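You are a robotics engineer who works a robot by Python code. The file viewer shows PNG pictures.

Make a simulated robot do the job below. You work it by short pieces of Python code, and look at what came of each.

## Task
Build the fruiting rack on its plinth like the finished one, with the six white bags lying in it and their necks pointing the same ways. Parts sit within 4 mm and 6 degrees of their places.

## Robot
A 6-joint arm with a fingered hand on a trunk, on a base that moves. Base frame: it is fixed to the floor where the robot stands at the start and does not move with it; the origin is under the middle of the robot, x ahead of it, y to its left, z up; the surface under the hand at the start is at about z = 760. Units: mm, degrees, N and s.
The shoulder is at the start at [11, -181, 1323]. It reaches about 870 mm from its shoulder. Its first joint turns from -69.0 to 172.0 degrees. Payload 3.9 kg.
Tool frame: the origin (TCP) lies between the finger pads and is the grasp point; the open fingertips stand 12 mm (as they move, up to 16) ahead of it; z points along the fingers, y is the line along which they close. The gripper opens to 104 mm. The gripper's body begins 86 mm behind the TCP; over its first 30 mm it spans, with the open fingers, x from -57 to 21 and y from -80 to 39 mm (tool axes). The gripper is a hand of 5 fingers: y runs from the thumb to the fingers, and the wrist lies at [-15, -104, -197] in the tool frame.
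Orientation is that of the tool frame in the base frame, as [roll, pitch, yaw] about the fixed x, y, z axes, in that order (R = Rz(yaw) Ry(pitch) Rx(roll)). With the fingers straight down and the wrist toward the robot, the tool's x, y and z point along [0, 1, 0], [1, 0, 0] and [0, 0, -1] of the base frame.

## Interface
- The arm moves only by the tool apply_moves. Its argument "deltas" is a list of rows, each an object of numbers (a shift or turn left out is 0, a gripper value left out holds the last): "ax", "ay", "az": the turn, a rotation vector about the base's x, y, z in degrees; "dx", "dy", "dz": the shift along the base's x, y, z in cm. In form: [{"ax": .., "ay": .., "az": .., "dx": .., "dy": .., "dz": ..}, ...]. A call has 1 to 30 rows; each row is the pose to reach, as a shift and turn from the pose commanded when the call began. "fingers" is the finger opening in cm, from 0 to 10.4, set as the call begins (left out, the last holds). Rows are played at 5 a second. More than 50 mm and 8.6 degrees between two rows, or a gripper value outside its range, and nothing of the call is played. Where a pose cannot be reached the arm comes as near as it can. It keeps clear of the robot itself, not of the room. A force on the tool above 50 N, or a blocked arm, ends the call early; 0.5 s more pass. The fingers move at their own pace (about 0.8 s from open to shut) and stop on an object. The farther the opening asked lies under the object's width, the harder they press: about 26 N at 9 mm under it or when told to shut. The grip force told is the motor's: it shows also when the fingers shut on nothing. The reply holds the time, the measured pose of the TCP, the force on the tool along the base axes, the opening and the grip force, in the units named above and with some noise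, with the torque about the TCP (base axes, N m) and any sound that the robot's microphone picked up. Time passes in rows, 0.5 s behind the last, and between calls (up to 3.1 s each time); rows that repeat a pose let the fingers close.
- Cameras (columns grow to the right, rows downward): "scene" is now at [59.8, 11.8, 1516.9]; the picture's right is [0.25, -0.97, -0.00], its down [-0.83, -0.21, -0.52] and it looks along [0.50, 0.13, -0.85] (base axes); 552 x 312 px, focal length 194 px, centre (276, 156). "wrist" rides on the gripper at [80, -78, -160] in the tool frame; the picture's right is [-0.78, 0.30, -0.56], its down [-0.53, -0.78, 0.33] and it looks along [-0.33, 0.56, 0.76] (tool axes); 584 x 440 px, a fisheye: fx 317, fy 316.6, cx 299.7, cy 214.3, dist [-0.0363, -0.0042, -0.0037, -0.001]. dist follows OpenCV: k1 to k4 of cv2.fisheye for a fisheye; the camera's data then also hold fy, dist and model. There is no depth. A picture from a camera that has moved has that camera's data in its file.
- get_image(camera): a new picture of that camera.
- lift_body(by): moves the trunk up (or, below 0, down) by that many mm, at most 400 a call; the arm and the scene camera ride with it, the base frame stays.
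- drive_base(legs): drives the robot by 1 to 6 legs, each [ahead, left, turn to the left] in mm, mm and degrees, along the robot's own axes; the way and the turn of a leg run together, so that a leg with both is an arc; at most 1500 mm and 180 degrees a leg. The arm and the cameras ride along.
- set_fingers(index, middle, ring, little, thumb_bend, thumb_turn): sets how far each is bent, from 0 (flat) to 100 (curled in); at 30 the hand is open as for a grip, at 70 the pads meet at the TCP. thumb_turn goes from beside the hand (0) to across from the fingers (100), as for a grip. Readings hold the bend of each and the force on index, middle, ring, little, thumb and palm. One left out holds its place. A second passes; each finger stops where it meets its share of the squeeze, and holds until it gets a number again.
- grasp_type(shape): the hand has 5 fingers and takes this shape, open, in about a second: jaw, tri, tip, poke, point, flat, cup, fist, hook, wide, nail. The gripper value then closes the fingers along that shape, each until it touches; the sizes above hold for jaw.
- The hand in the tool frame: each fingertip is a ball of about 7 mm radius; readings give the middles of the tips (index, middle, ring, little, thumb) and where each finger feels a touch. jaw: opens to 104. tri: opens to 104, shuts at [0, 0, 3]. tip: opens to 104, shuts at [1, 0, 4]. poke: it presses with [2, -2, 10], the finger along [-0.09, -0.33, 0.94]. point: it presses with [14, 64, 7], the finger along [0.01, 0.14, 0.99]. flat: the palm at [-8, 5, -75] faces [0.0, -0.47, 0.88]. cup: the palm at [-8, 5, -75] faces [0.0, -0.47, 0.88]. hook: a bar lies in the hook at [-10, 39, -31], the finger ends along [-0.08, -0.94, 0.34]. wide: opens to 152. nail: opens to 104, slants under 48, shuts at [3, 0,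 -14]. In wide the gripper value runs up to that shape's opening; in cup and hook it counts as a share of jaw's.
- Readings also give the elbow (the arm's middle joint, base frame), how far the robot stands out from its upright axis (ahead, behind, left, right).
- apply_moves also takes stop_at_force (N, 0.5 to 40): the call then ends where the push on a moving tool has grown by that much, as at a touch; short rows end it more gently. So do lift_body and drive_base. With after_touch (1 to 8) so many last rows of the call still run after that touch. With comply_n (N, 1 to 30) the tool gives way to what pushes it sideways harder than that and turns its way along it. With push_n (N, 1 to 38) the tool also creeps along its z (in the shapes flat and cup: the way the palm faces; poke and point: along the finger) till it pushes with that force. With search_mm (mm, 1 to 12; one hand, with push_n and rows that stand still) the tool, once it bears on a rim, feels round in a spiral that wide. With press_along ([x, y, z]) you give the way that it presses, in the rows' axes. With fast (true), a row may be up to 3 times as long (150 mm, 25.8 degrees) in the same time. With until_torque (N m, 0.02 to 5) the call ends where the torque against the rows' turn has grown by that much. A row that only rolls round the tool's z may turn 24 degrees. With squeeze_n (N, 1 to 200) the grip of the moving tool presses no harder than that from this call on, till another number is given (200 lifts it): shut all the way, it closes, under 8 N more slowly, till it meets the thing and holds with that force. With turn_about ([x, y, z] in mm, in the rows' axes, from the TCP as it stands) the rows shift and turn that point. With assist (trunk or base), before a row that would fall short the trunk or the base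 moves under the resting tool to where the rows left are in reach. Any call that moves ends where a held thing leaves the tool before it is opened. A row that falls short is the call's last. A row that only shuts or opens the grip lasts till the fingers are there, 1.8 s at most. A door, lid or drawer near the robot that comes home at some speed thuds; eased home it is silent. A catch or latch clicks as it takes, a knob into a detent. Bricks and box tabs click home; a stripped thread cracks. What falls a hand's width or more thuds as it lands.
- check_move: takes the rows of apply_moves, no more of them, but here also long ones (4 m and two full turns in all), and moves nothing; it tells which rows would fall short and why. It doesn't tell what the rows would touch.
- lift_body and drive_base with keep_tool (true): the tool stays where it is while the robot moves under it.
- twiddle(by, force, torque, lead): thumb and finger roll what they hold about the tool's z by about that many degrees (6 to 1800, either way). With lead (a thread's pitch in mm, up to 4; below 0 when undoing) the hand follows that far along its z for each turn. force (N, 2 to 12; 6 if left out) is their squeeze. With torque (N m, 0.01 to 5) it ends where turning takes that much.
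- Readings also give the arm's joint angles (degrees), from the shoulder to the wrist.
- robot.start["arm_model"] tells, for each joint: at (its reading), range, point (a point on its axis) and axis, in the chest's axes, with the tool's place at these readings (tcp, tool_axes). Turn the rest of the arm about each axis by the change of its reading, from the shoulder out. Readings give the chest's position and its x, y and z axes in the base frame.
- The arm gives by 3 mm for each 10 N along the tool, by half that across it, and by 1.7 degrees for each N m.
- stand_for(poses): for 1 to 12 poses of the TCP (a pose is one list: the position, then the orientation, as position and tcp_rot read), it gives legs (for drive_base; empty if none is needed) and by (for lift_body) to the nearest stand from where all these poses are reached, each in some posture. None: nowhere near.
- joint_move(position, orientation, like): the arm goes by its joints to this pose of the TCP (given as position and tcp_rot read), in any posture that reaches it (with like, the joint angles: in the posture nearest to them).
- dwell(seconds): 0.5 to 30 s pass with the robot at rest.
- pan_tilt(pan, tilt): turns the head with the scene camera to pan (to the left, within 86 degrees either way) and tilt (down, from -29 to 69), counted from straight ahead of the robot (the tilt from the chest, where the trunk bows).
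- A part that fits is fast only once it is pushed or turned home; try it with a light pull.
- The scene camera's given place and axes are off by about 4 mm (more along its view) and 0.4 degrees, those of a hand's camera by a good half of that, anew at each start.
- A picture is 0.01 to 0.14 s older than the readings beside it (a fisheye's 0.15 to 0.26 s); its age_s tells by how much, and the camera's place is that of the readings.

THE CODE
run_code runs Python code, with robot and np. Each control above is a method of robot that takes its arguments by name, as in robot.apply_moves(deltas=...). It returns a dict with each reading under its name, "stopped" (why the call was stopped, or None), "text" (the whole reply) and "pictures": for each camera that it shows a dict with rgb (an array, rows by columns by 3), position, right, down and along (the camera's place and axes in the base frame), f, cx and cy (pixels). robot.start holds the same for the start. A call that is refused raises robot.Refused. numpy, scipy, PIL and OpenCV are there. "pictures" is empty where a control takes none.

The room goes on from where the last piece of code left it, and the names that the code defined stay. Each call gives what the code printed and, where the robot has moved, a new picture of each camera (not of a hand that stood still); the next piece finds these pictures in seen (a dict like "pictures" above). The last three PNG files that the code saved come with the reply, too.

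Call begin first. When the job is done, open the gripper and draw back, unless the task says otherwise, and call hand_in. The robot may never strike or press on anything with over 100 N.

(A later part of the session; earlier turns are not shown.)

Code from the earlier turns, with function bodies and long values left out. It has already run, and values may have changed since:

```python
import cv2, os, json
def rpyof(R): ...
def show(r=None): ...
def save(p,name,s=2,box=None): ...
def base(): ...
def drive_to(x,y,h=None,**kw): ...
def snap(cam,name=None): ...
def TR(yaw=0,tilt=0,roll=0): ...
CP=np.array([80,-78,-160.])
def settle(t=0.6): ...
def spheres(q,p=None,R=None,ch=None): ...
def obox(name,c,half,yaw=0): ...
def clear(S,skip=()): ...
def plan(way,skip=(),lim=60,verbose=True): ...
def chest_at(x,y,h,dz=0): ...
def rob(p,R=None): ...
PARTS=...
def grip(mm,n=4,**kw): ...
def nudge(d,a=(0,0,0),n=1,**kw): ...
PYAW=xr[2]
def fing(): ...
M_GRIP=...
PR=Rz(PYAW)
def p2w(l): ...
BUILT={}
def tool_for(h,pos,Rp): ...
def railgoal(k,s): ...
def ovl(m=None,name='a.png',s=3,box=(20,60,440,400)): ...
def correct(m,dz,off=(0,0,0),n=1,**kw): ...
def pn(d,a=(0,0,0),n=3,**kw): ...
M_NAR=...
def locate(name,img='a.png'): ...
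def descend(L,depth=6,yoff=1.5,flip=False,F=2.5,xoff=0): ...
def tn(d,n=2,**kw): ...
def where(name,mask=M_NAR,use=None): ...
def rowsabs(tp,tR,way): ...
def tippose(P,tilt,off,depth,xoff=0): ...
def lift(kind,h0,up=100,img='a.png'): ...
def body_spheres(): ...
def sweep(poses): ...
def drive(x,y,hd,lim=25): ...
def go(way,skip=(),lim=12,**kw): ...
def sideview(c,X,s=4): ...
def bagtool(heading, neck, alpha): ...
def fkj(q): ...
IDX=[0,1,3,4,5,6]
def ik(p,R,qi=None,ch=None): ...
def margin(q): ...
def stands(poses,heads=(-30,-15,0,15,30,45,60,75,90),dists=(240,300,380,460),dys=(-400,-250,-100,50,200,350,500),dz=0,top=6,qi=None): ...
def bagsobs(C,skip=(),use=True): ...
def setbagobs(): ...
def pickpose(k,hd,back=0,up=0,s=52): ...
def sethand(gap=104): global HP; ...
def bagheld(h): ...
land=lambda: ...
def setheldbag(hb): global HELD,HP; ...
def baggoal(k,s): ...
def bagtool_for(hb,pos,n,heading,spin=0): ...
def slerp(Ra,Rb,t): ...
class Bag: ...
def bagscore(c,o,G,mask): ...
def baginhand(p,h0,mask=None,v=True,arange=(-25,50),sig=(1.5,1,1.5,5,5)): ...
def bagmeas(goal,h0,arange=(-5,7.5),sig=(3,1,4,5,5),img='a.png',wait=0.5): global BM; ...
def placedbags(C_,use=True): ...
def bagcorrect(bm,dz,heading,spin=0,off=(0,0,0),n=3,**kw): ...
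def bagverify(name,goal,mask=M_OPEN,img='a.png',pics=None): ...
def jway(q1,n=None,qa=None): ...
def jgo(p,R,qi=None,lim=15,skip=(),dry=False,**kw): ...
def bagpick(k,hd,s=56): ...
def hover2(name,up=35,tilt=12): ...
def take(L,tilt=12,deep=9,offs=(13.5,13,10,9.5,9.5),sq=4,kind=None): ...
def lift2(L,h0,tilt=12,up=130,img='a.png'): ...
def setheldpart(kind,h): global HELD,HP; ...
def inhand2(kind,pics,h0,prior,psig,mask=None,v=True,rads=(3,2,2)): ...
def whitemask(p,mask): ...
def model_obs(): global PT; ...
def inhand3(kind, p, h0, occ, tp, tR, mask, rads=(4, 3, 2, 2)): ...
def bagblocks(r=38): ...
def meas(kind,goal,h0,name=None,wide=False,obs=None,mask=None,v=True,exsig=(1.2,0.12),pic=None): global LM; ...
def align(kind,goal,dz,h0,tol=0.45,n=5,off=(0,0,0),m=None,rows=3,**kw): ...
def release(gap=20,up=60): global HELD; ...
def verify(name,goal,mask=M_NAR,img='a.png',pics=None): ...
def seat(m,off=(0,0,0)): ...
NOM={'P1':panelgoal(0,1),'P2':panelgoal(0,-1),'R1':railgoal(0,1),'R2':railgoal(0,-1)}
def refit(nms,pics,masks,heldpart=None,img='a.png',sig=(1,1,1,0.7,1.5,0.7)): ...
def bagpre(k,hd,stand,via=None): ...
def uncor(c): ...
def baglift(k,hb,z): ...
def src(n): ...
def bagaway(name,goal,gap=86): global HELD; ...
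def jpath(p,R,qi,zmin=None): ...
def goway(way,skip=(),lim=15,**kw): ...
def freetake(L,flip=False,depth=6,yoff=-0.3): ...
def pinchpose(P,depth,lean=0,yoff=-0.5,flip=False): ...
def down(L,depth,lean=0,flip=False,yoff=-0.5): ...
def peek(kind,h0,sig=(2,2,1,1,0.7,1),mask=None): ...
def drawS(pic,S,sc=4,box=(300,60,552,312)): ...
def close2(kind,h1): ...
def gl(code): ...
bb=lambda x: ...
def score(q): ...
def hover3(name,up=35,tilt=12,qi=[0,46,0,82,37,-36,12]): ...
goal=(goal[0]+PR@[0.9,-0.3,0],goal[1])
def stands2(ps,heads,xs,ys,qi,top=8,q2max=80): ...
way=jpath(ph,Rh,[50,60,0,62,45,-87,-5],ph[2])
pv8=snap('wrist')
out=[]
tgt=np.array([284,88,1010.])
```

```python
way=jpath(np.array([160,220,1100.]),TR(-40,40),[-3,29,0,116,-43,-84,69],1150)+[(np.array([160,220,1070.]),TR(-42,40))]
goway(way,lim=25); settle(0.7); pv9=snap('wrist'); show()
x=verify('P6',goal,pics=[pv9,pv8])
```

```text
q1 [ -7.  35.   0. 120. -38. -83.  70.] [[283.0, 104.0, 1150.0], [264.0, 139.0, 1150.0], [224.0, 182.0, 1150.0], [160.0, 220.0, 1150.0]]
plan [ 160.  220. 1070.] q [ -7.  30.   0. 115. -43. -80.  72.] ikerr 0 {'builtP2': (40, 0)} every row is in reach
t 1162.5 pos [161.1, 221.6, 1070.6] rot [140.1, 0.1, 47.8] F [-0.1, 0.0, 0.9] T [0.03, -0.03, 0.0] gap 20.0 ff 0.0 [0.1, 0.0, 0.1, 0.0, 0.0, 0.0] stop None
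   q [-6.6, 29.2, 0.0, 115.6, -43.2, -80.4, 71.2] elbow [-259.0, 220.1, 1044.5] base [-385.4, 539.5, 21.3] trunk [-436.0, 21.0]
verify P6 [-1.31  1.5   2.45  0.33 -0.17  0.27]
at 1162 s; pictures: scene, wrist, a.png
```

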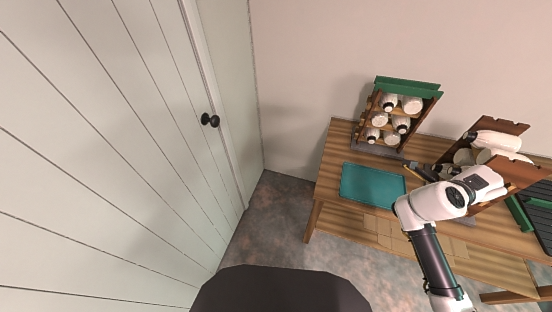

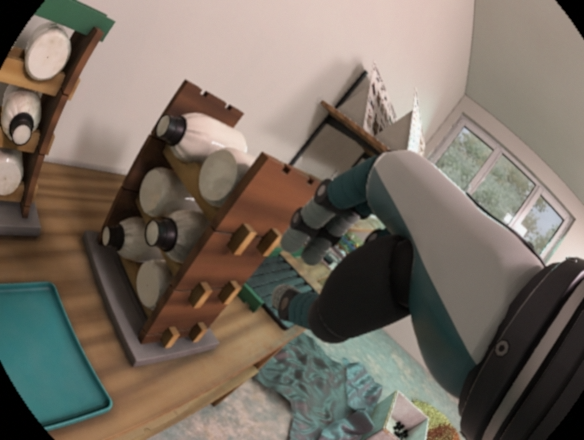

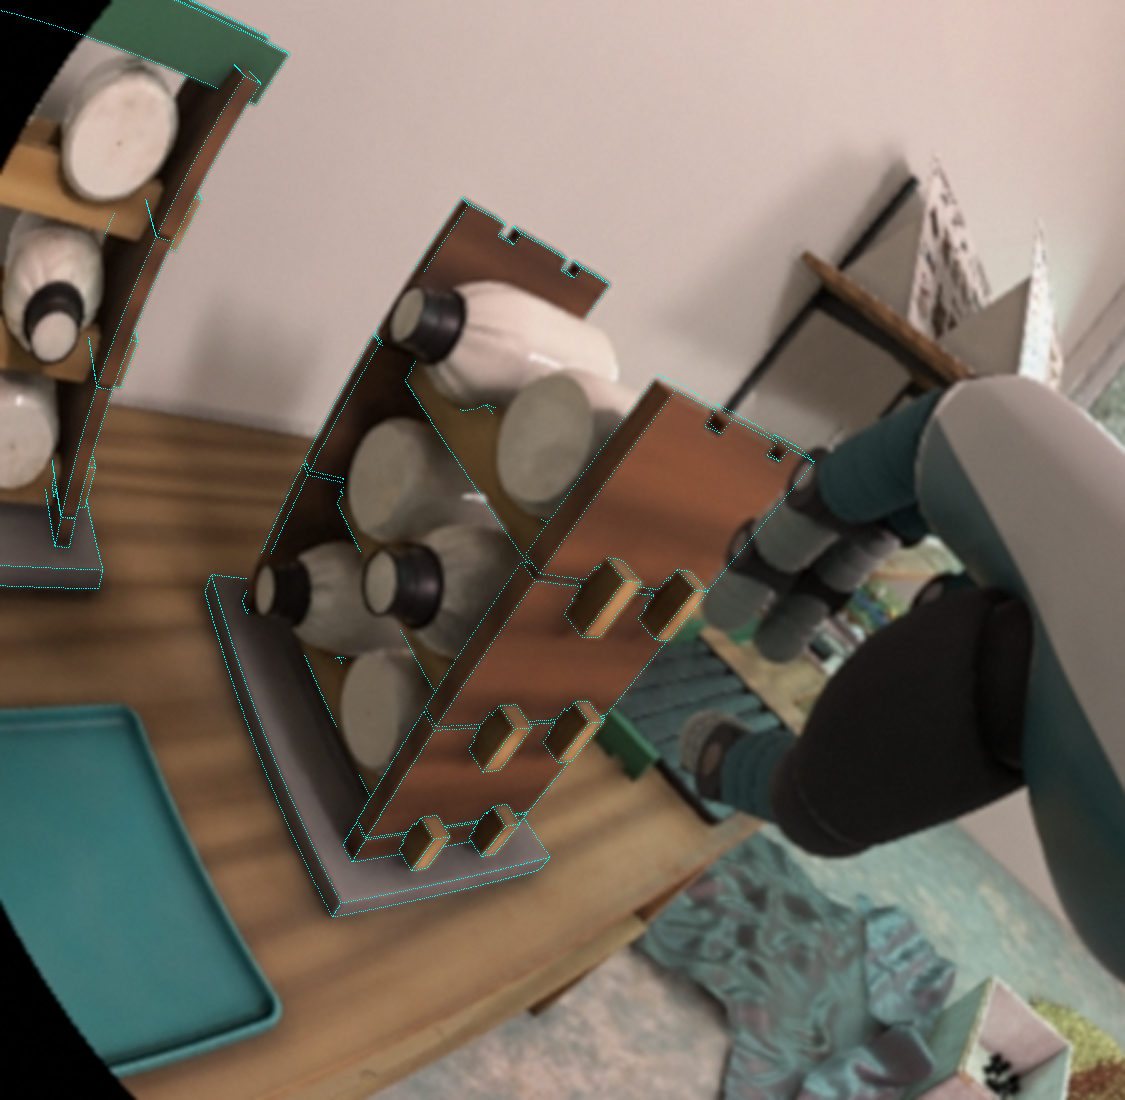

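```python
im=cv2.resize(pv9['rgb'][140:360,130:340],None,fx=5,fy=5,interpolation=cv2.INTER_CUBIC); save(np.clip(im*1.5,0,255).astype(np.uint8),'a.png',1)
x=verify('P6',goal,pics=[pv9],img=None); x=verify('P5',NOM['P5'],pics=[pv9],img=None); x=verify('P4',NOM['P4'],pics=[pv9],img=None)
```

```text
verify P6 [-0.35 -0.71  0.76 -1.22 -1.08 -0.47]
verify P5 [ 0.2   1.05 -0.15  1.06  0.69  0.19]
verify P4 [ 0.86 -0.19  0.35  0.1   2.92  0.41]
at 1162 s; pictures: a.png
```

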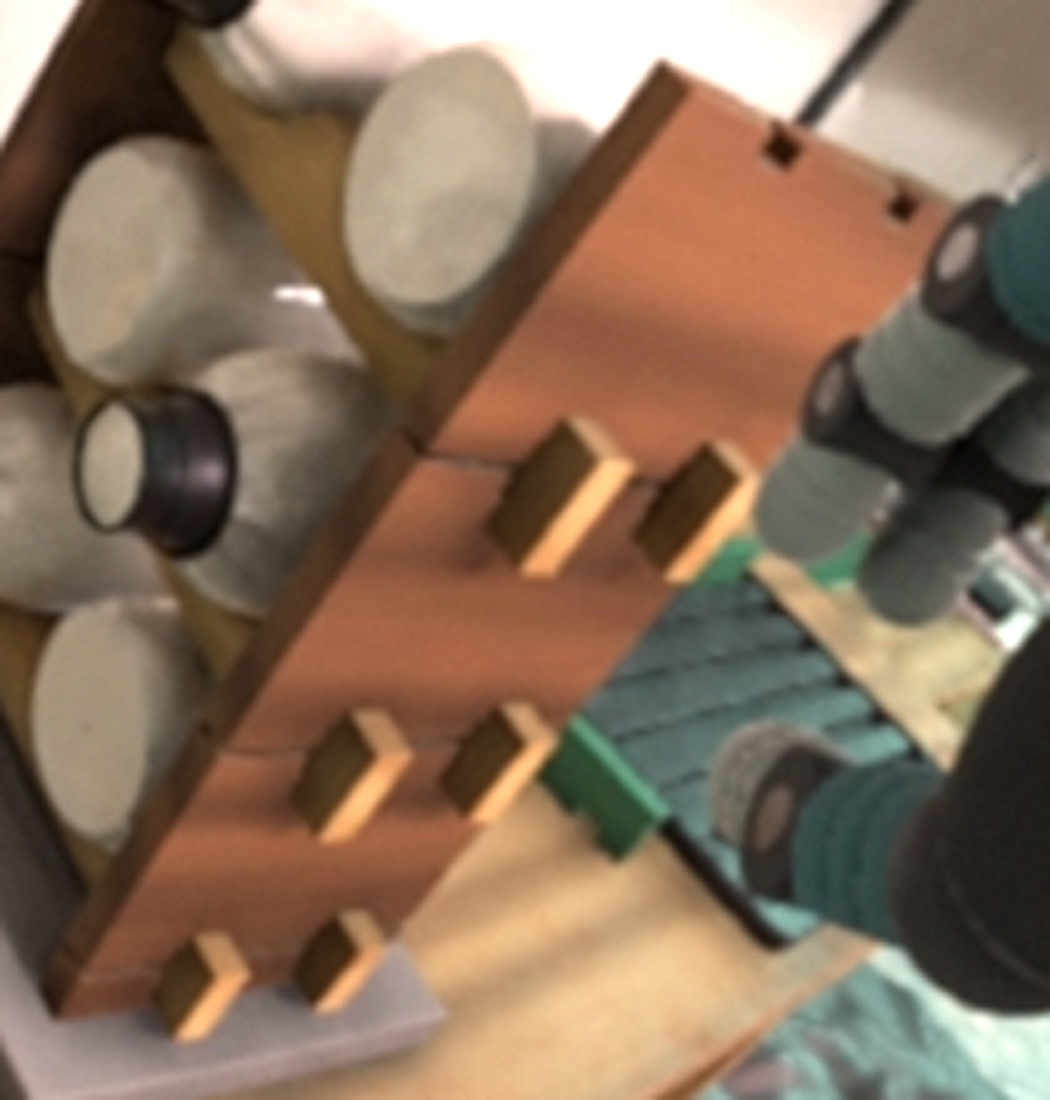

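```python
P=np.array(PARTS['G2']); print(P)
for lean in (0,-12):
    ps=[pinchpose(P,d,lean,0,True) for d in (-40,11,-150)]; print(rpyof(ps[0][1]))
    stands2(ps,(40,50,60,70,80),range(-340,-20,40),range(-520,0,70),[10,50,0,90,70,-60,-30],top=5)
P=np.array(PARTS['G1']); print(P)
ps=[pinchpose(P,d,-10,0) for d in (-40,8,-150)]
stands2(ps,(0,10,20,30,40),range(-300,-20,40),range(-200,150,60),[10,40,0,80,30,-50,10],top=5);
```

```text
[ 441.49 -146.22  794.64   12.31]
[-180.      0.   -167.69]
41 ((-140, -310, 60), [[7, 41, 81, 70, -67, -54], [11, 36, 70, 68, -65, -63], [4, 55, 97, 79, -69, -39]])
41 ((-100, -520, 80), [[11, 40, 75, 62, -59, -39], [15, 36, 63, 62, -55, -48], [8, 53, 91, 67, -64, -23]])
39 ((-100, -100, 40), [[2, 43, 89, 77, -75, -68], [5, 37, 78, 73, -74, -76], [-2, 60, 104, 90, -72, -54]])
38 ((-60, -520, 80), [[6, 38, 84, 56, -58, -31], [9, 33, 73, 56, -55, -40], [4, 51, 100, 62, -64, -16]])
38 ((-100, -310, 60), [[0, 41, 91, 68, -64, -47], [3, 35, 81, 65, -63, -56], [-3, 58, 106, 77, -63, -32]])
[ 180.     12.   -167.69]
41 ((-180, -310, 60), [[6, 42, 81, 65, -58, -59], [9, 36, 70, 65, -55, -68], [2, 56, 97, 72, -60, -43]])
41 ((-180, -100, 40), [[11, 41, 76, 74, -70, -81], [15, 36, 65, 71, -68, -90], [8, 54, 93, 82, -72, -66]])
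41 ((-140, -520, 80), [[9, 40, 75, 53, -51, -41], [13, 36, 64, 54, -47, -50], [5, 53, 92, 57, -58, -26]])
38 ((-100, -520, 80), [[4, 38, 84, 46, -52, -33], [7, 33, 74, 47, -47, -41], [1, 51, 100, 52, -59, -18]])
37 ((-140, -310, 60), [[-1, 41, 91, 61, -56, -51], [2, 36, 82, 60, -53, -60], [-6, 59, 107, 68, -55, -35]])
[ 492.13 -325.77  798.9    97.56]
40 ((-100, 40, 20), [[1, 40, 81, 25, -49, 10], [4, 35, 71, 23, -42, 5], [-5, 57, 98, 34, -58, 22]])
38 ((-180, -140, 40), [[-3, 41, 82, 13, -54, 36], [1, 36, 72, 9, -47, 33], [-11, 61, 100, 26, -63, 48]])
37 ((-180, -20, 30), [[6, 42, 71, 23, -47, 15], [11, 37, 59, 21, -40, 10], [0, 56, 89, 32, -59, 25]])
37 ((-220, -140, 40), [[7, 39, 71, 14, -52, 27], [11, 35, 59, 11, -43, 25], [3, 53, 89, 24, -65, 34]])
37 ((-140, -80, 30), [[0, 37, 84, 13, -54, 24], [3, 32, 74, 10, -47, 22], [-4, 52, 101, 24, -67, 33]])
at 1162 s; pictures: none, as the robot has not moved
```

```python
way=jpath(*rob((500,-430,1180),TR(0,8)),[28,55,0,110,50,-86,18],1100); goway(way,lim=25); grip(24,3,squeeze_n=4); sethand(24)
b=base(); o=[(-340,-100,b[2]),(-340,-100,60),(-170,-300,60)]
sw=sweep(o); print({k:v for k,v in sw.items() if v[0]<120}); assert min(v[0] for v in sw.values())>35
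r=drive_to(-340,-100,60); assert not r['stopped']; r=drive_to(-170,-300); assert not r['stopped']; settle(0.5); show()
P=np.array(PARTS['G2']); p,R=pinchpose(P,-40,-12,0,True)
way=jpath(p+[0,-10,120],R,[2,56,0,97,72,-60,-43],p[2]+120)+[(p,R)]; plan(way,skip=('table',),lim=90)
```

```text
q1 [ 25.  57.   0. 112.  53. -82.  18.] [[185.0, 231.0, 1100.0], [226.0, 256.0, 1100.0], [244.0, 288.0, 1125.0], [237.0, 320.0, 1180.0]]
plan [ 237.  320. 1180.] q [ 25.  57.   0. 112.  53. -82.  18.] ikerr 0 {} every row is in reach
{'builtB2': (92, 4), 'builtP2': (72, 4)}
t 1177.2 pos [451.7, -79.4, 1178.6] rot [172.2, -0.1, 150.2] F [0.1, 0.9, 0.9] T [0.02, -0.01, 0.01] gap 23.4 ff 0.1 [0.1, 0.0, 0.0, 0.1, 0.1, 0.1] stop None
   q [24.8, 56.8, 0.0, 112.8, 52.3, -83.3, 18.8] elbow [282.5, -428.4, 1182.5] base [-173.6, -297.8, 60.1] trunk [-436.0, 21.0]
q1 [ -7.  64.   0. 102.  76. -51. -41.] [[448.0, -88.0, 1119.0], [442.0, -128.0, 1005.0]]
plan [ 441. -146.  835.] q [  2.  42.   0.  83.  66. -55. -59.] ikerr 0 {'builtB': (89, 6), 'builtB1': (84, 5), 'builtB2': (46, 5), 'builtP2': (65, 5)} every row is in reach
at 1177 s; pictures: scene, wrist
```

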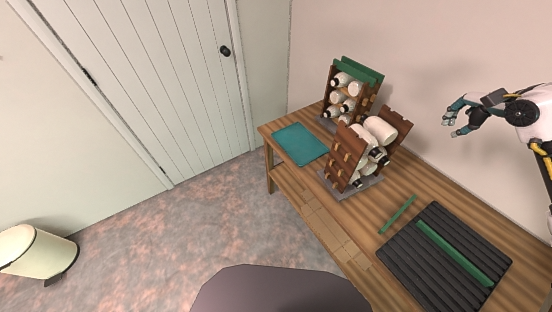

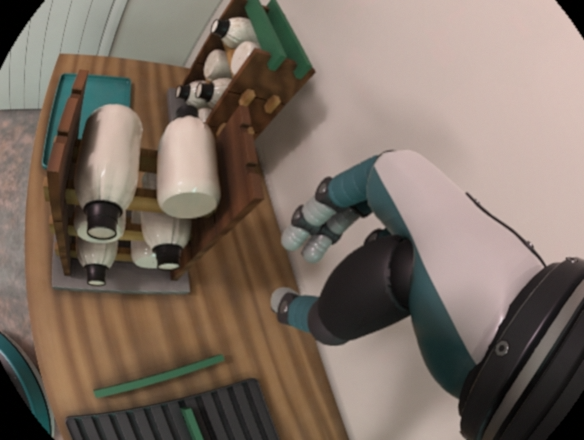

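```python
pv10=snap('wrist'); x=refit(['P4','P6'],[pv10,pv9],[M_NAR]*2,img='b.png')
goway(way,skip=('table',),lim=25); L=locate('G2',None)
h0=down(L,11,-12,flip=True,yoff=0); h1=peek('G',h0)
```

```text
refit P4 [ 0.67 -0.95  0.3   0.17 -0.06  0.47]
refit P6 [ 0.42 -0.69  0.51  0.12  0.15  0.22]
plan [ 441. -146.  835.] q [  2.  42.   0.  83.  66. -55. -59.] ikerr 0 {'builtB2': (46, 5)} every row is in reach
locate G2 [ 0.11  0.28 -0.16 -0.1 ] tool [ 440.37 -148.54  835.51] read [ 440.4 -147.3  836.7]
down None [440.2, -144.9, 782.6] [ 440.89 -146.09  783.4 ] {'gap': 23.4, 'ff': 0.1, 'f': [0.1, 0.1, 0.0, 0.0, 0.0, 0.0], 'F': [-0.2, -0.4, -0.3], 'T': [-0.02, 0.01, 0.0], 'tips': [[7.8, 19.3, 4.4], [-8.9, 19.3, 4.4], [-25.1, -7.1, -54.9], [-35.9, -7.2, -61.9], [-0.3, -20.3, 3.6]]}
peek [ -2.44   0.66 -11.15  -0.46  11.3    0.38] expected [ -3.01  -0.   -10.68   0.    12.    -0.  ]
at 1185 s; pictures: scene, wrist, b.png, a.png
```

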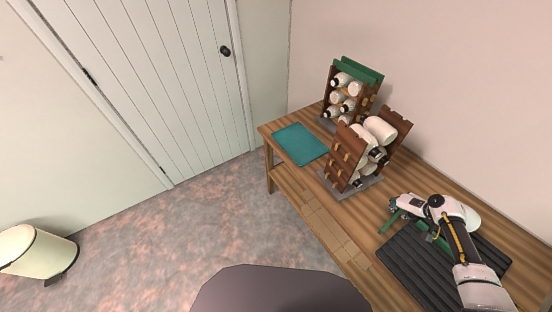

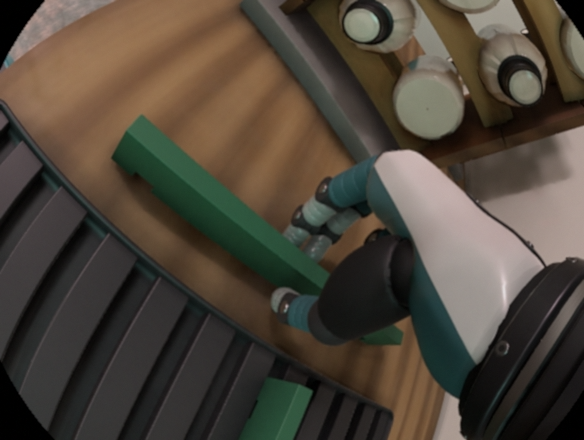

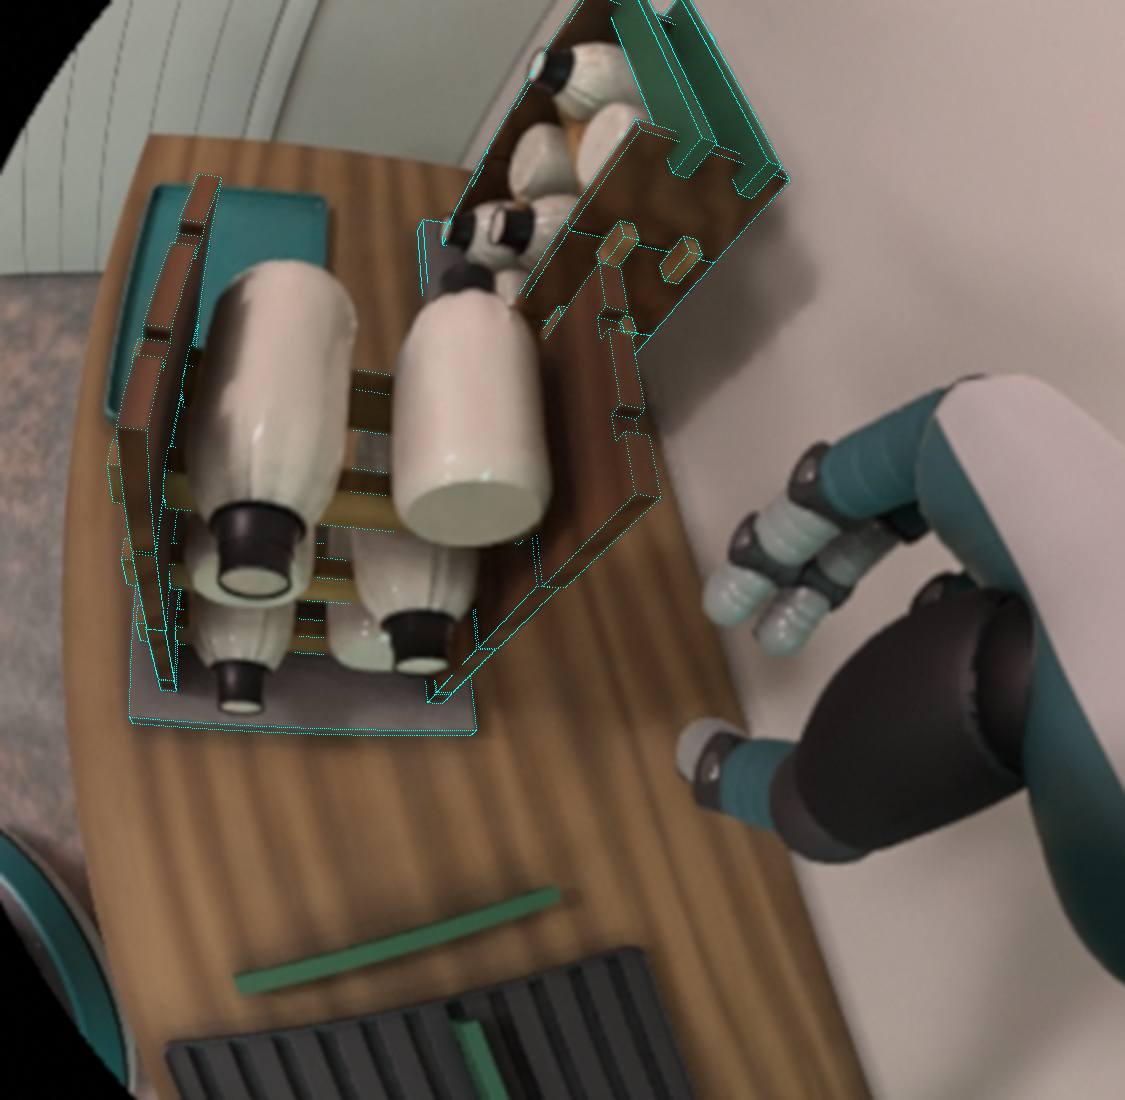

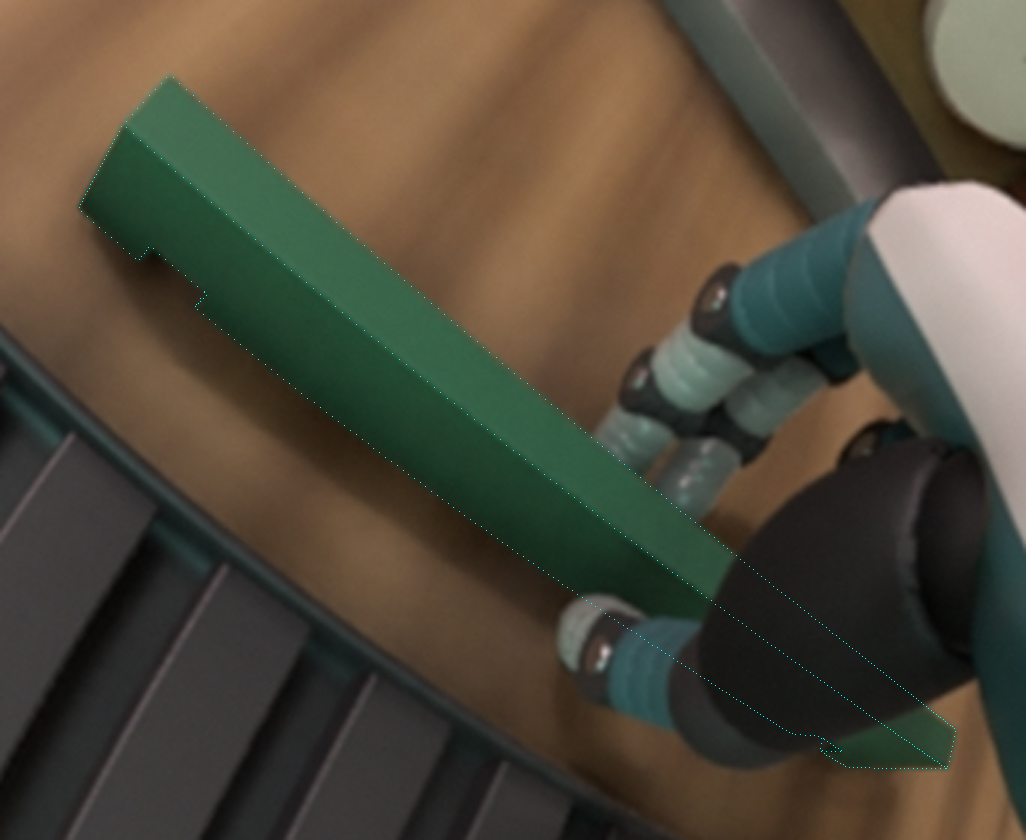

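```python
h=close2('G',h1)
del PARTS['G2']; sethand(12); setheldpart('G',h); HPR=h.copy()
nudge((0,-10,100),n=5); h=peek('G',h,sig=(2,2,1,5,1.5,2),mask=M_GRIP); print(fing())
goal=railgoal(3,1); goal=(goal[0]+PR@[1.4,-1.0,0],goal[1])
ps=[tool_for(h,goal[0]+[0,0,dz],goal[1]) for dz in (60,0)]
stands2(ps,(55,62,70,78),range(-340,-140,40),range(-330,0,50),[25,60,0,95,70,-80,-30],top=6);
```

```text
[66.0, 67.0, 95.0, 96.0, 68.0, 100.0] {'gap': 9.4, 'ff': 3.7, 'f': [1.8, 1.9, 0.0, 0.1, 3.7, 0.0], 'F': [-0.3, -0.3, 0.1], 'T': [0.02, 0.0, 0.02], 'tips': [[6.6, 13.2, 3.4], [-12.0, 12.0, 3.1], [-25.4, -7.3, -55.8], [-35.9, -7.2, -61.9], [0.2, -10.8, 3.0]]} [[6.2, 6.6, 3.4], [-9.7, 7.2, 3.2], None, None, [-0.6, -5.4, 2.6]]
peek [ -3.01   1.79 -11.22  -0.72  11.32   2.25] expected [ -2.44   0.66 -11.15  -0.46  11.3    0.38]
[2.0, 1.8, 0.1, 0.0, 3.9, 0.0]
None {'gap': 9.3, 'ff': 4.3, 'f': [2.0, 1.8, 0.1, 0.0, 3.9, 0.0], 'F': [0.7, -0.3, -0.6], 'T': [-0.03, 0.0, -0.03], 'tips': [[6.6, 13.2, 3.4], [-12.0, 12.0, 3.1], [-25.4, -7.3, -55.8], [-35.9, -7.2, -61.9], [0.2, -10.8, 3.0]]}
peek [ -2.95   1.76 -11.21  -1.02  11.22   2.68] expected [ -3.01   1.79 -11.22  -0.72  11.32   2.25]
peek [ -3.09   1.76 -11.14  -1.1   11.24   2.73] expected [ -2.95   1.76 -11.21  -1.02  11.22   2.68]
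{'gap': 9.3, 'ff': 4.2, 'f': [2.1, 1.8, 0.1, 0.0, 3.7, 0.0], 'F': [-0.1, 0.3, 0.0], 'T': [-0.01, 0.0, 0.01], 'tips': [[6.6, 13.2, 3.4], [-12.0, 12.0, 3.1], [-25.4, -7.3, -55.8], [-35.9, -7.2, -61.9], [0.2, -10.8, 3.0]]}
30 ((-260, -80, 62), [[27, 65, 101, 74, -84, -23], [18, 65, 101, 72, -75, -24]])
29 ((-300, -230, 78), [[38, 62, 79, 62, -86, -29], [28, 62, 80, 64, -76, -29]])
29 ((-220, -30, 55), [[25, 63, 111, 75, -86, -20], [16, 63, 111, 72, -77, -22]])
28 ((-180, -180, 70), [[24, 62, 112, 64, -87, -6], [15, 61, 112, 61, -78, -7]])
28 ((-340, -30, 62), [[36, 65, 81, 75, -87, -41], [26, 66, 81, 77, -78, -42]])
27 ((-220, -180, 70), [[29, 60, 103, 64, -88, -14], [20, 60, 103, 62, -79, -15]])
at 1192 s; pictures: scene, wrist, a.png
```

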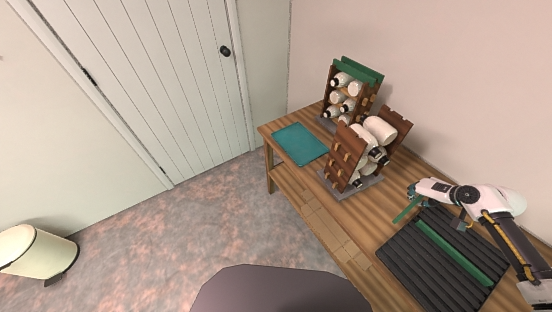

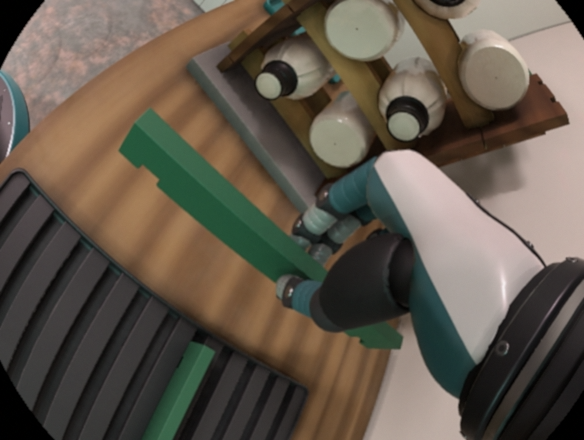

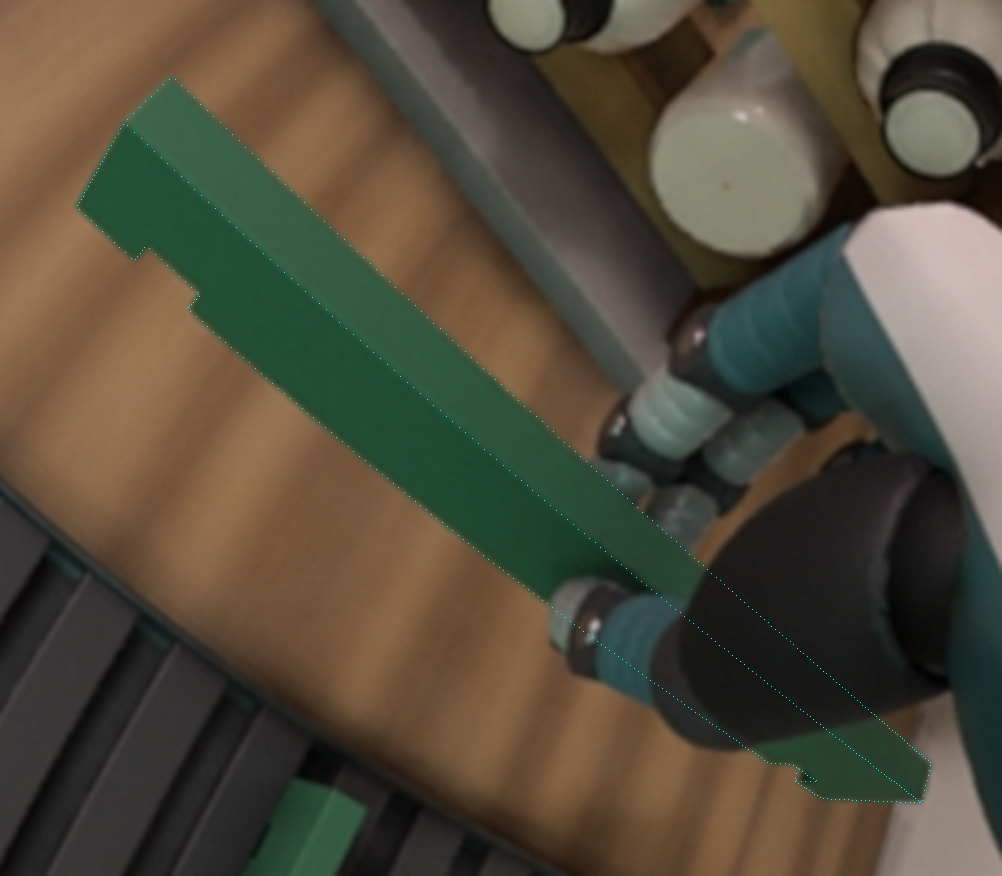

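```python
ST=(-270,-150,69)
ph,Rh=tool_for(h,goal[0]+[0,0,70],goal[1]); qh,e=ik(ph,Rh,[30,62,0,92,68,-85,-25],chest_at(*ST,0)); print(np.round(qh),e)
way=jway(qh); print([np.round(w[0]).tolist() for w in way]); goway(way,lim=30)
drive(*ST); show()
go(tool_for(h,goal[0]+[0,0,60],goal[1]),lim=15)
m=meas('G',goal,h); ovl()
```

```text
[ 32.  63.   0.  94.  68. -87. -23.] 0.033579199913370675
[[492.0, -126.0, 1037.0], [523.0, -143.0, 1179.0]]
plan [ 523. -143. 1179.] q [ 32.  63.   0.  94.  68. -87. -23.] ikerr 0 {} every row is in reach
drive clearance [59, 59]
base [-263.3 -150.7   68.7]
t 1197.5 pos [398.0, 110.6, 1178.4] rot [-178.5, 11.0, -176.6] F [-0.6, -0.4, -0.8] T [0.03, 0.02, 0.05] gap 9.3 ff 3.7 [2.1, 1.8, 0.1, 0.0, 3.8, 0.1] stop None
   q [32.5, 62.4, 0.0, 95.2, 67.8, -87.8, -21.8] elbow [221.4, -212.5, 1219.6] base [-263.3, -150.7, 68.7] trunk [-436.0, 21.0]
plan [ 390.  113. 1160.] q [ 28.  64.   0.  96.  69. -83. -21.] ikerr 0 {'builtP2': (42, 26)} every row is in reach
h [ -3.4    1.54 -11.46  -1.24  11.47   2.77] | err ends [ 0.13 -0.47 60.97] [ 0.12 -1.67 59.12] rot [ 0.01  0.53 -0.35] F [0.4, 0.1, -0.2] cam shift [ 0.36 -1.6  -1.12]
at 1199 s; pictures: scene, wrist, a.png
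```

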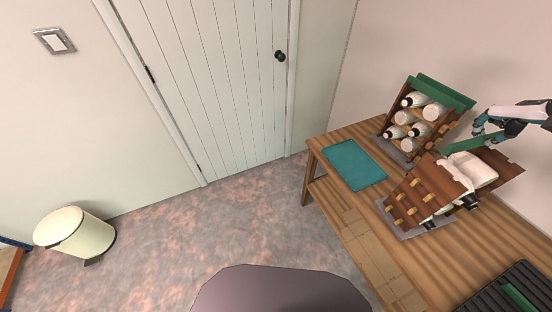

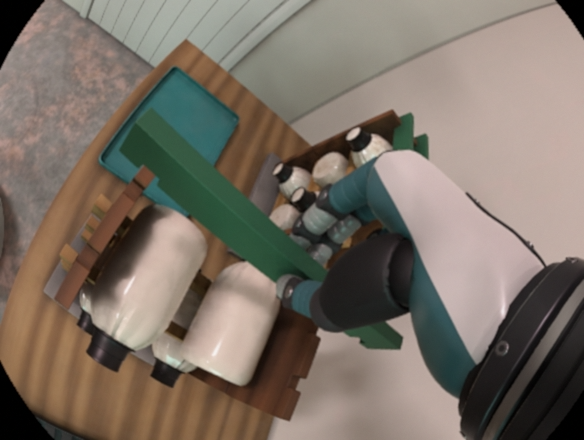

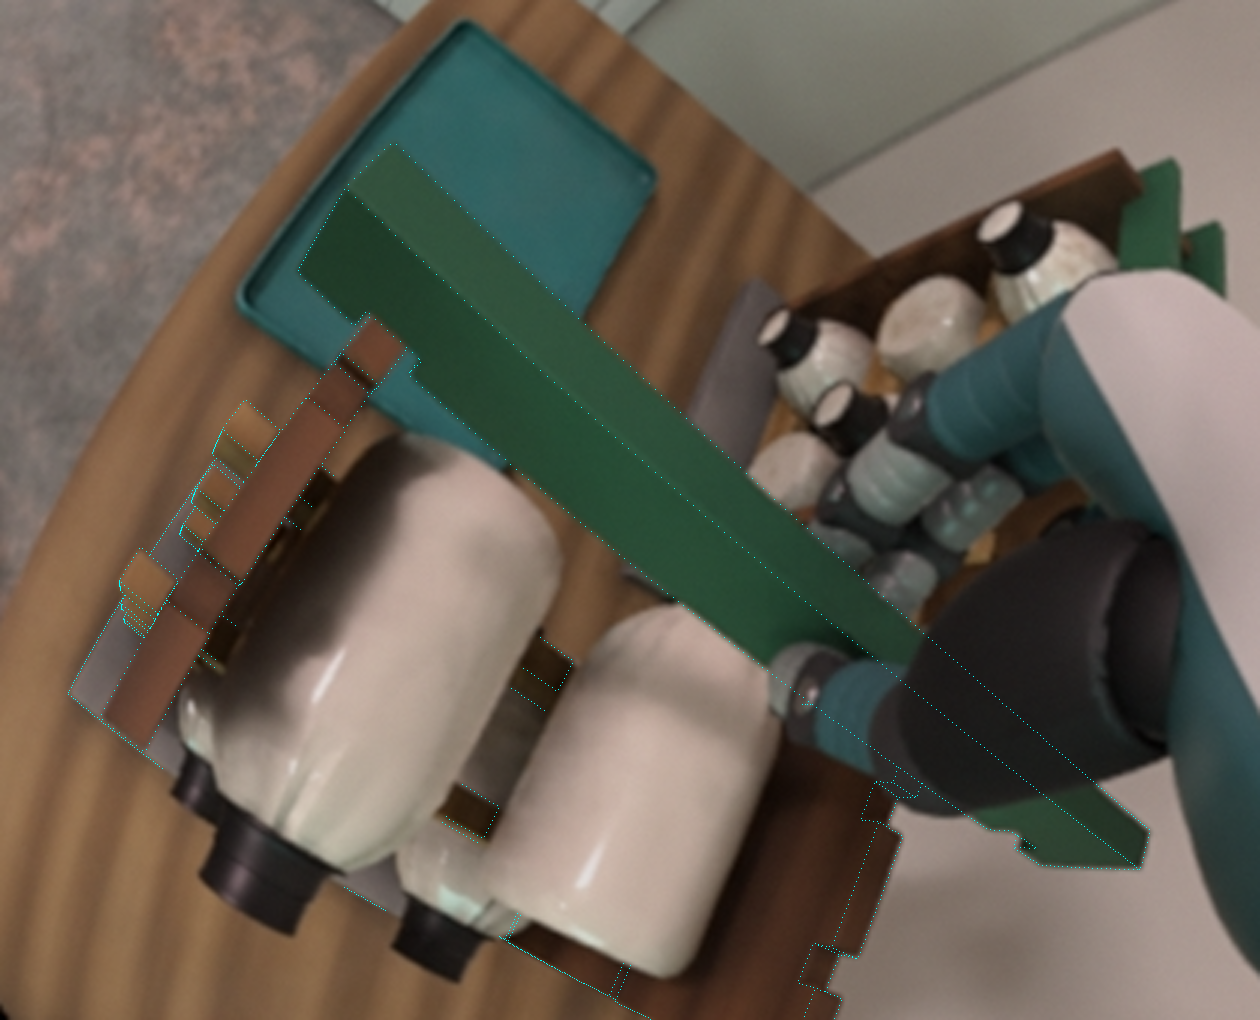

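```python
OFF3=(0.1,0.3,0)
correct(m,22,OFF3,n=4,stop_at_force=3); m=align('G',goal,21,m['h'],tol=0.8,n=3,off=OFF3); m=seat(m,OFF3); ovl()
```

```text
h [ -3.3    1.68 -11.37  -1.    11.38   2.79] | err ends [ 0.46  0.51 21.16] [ 0.45  0.95 22.98] rot [-0.03 -0.52  0.12] F [0.4, 0.0, -0.7] cam shift [ 0.02 -1.18 -0.21]
h [ -3.27   1.72 -11.3   -0.98  11.34   2.81] | err ends [ 0.11  0.05 20.11] [ 0.11  0.45 20.08] rot [0.11 0.01 0.11] F [0.2, 0.1, -1.2] cam shift [ 0.06 -0.85 -1.41]
drop: free []
h [ -3.36   1.65 -11.33  -1.02  11.42   2.79] | err ends [-0.02 -0.41 12.17] [-0.03 -0.03 11.06] rot [-0.34  0.32  0.11] F [-0.8, -0.2, -0.2] cam shift [-0.94 -1.11 -0.32]
drop: stopped in row 6: the force on the tool  []
h [ -3.23   1.5  -11.46  -1.62  10.91   3.22] | err ends [-0.13  1.48 -0.87] [-0.13  0.49  0.1 ] rot [ 0.76 -0.28 -0.28] F [0.2, 0.1, 0.7] cam shift [ 1.39 -0.95 -0.54]
{'gap': 9.3, 'ff': 3.9, 'f': [2.2, 1.9, 0.1, 0.1, 3.9, 0.0], 'F': [0.2, 0.1, 0.7], 'T': [-0.02, -0.03, -0.02], 'tips': [[6.6, 13.2, 3.4], [-12.0, 12.0, 3.1], [-25.4, -7.3, -55.8], [-35.9, -7.2, -61.9], [0.2, -10.8, 3.0]]}
at 1207 s; pictures: scene, wrist, a.png
```

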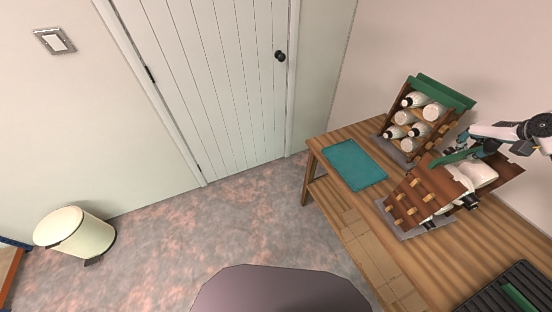

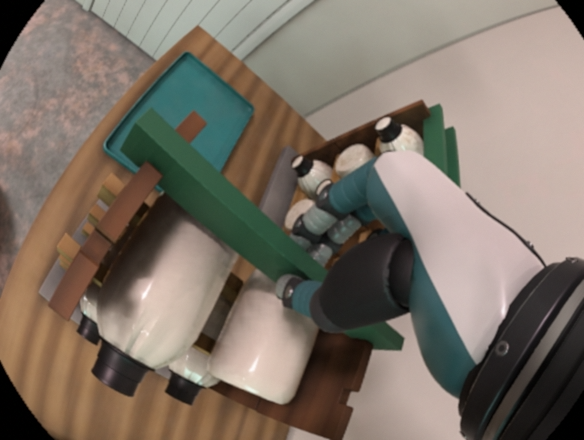

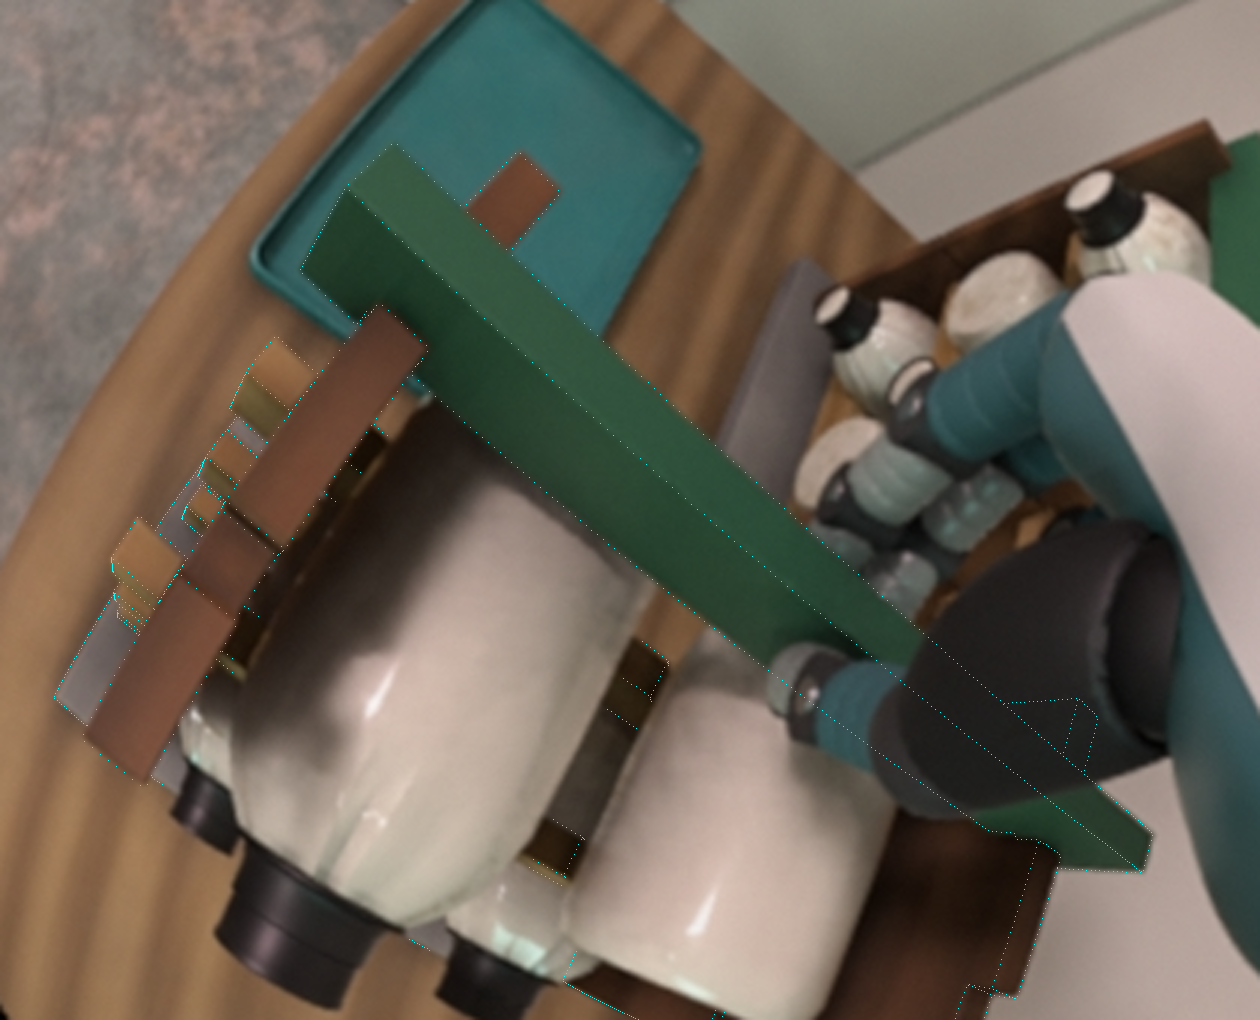

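```python
release(22,70); NOM['G2']=goal; BUILT['G2']=goal; x=verify('G2',goal,img='b.png')
obox('builtG',p2w([1,0,313]),[123,35,17],PYAW)
way=jpath(*rob((500,-450,1195),TR(5,8,-5)),[28,57,0,110,55,-86,10],1175); goway(way,lim=25); grip(24,3,squeeze_n=4); sethand(24)
drive(-170,-40,30); show()
P=np.array(PARTS['G1']); p,R=pinchpose(P,-40,-10,0)
way=jpath(p+[0,0,100],R,[0,56,0,89,32,-59,25],p[2]+100)+[(p,R)]; goway(way,skip=('table',),lim=25); L=locate('G1')
```

```text
{'gap': 21.7, 'ff': 0.1, 'f': [0.0, 0.1, 0.0, 0.0, 0.0, 0.0], 'F': [0.0, 0.0, 0.6], 'T': [0.06, -0.01, 0.01], 'tips': [[7.7, 18.2, 4.0], [-9.2, 17.6, 3.9], [-25.4, -7.3, -55.8], [-35.9, -7.2, -61.9], [-0.2, -19.3, 3.1]]}
verify G2 [-0.03  0.23 -0.37  0.96  0.21 -0.09]
q1 [ 25.  61.   0. 110.  56. -81.  12.] [[363.0, 134.0, 1183.0]]
plan [ 338.  152. 1195.] q [ 25.  61.   0. 110.  56. -81.  12.] ikerr 0 {'builtG': (52, 4)} every row is in reach
drive clearance [69, 69]
base [-170.4  -40.7   30.4]
t 1218.7 pos [487.2, -178.0, 1195.8] rot [171.9, 5.2, 124.4] F [0.5, 0.3, -0.3] T [0.01, 0.0, 0.01] gap 23.5 ff 0.0 [0.0, 0.1, 0.0, 0.1, 0.1, 0.0] stop None
   q [25.9, 60.3, 0.0, 111.6, 54.8, -82.3, 12.3] elbow [161.0, -388.3, 1201.4] base [-170.4, -40.7, 30.4] trunk [-436.0, 21.0]
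q1 [ -1.  52.   0.  90.  28. -59.  27.] [[513.0, -237.0, 1070.0]]
plan [ 492. -325.  839.] q [  5.  39.   0.  73.  19. -48.  18.] ikerr 0 {} every row is in reach
locate G1 [ 1.13  0.66  0.16 -0.09] tool [ 492.52 -324.17  838.96] read [ 491.9 -324.3  839.7]
at 1223 s; pictures: scene, wrist, b.png, a.png
```

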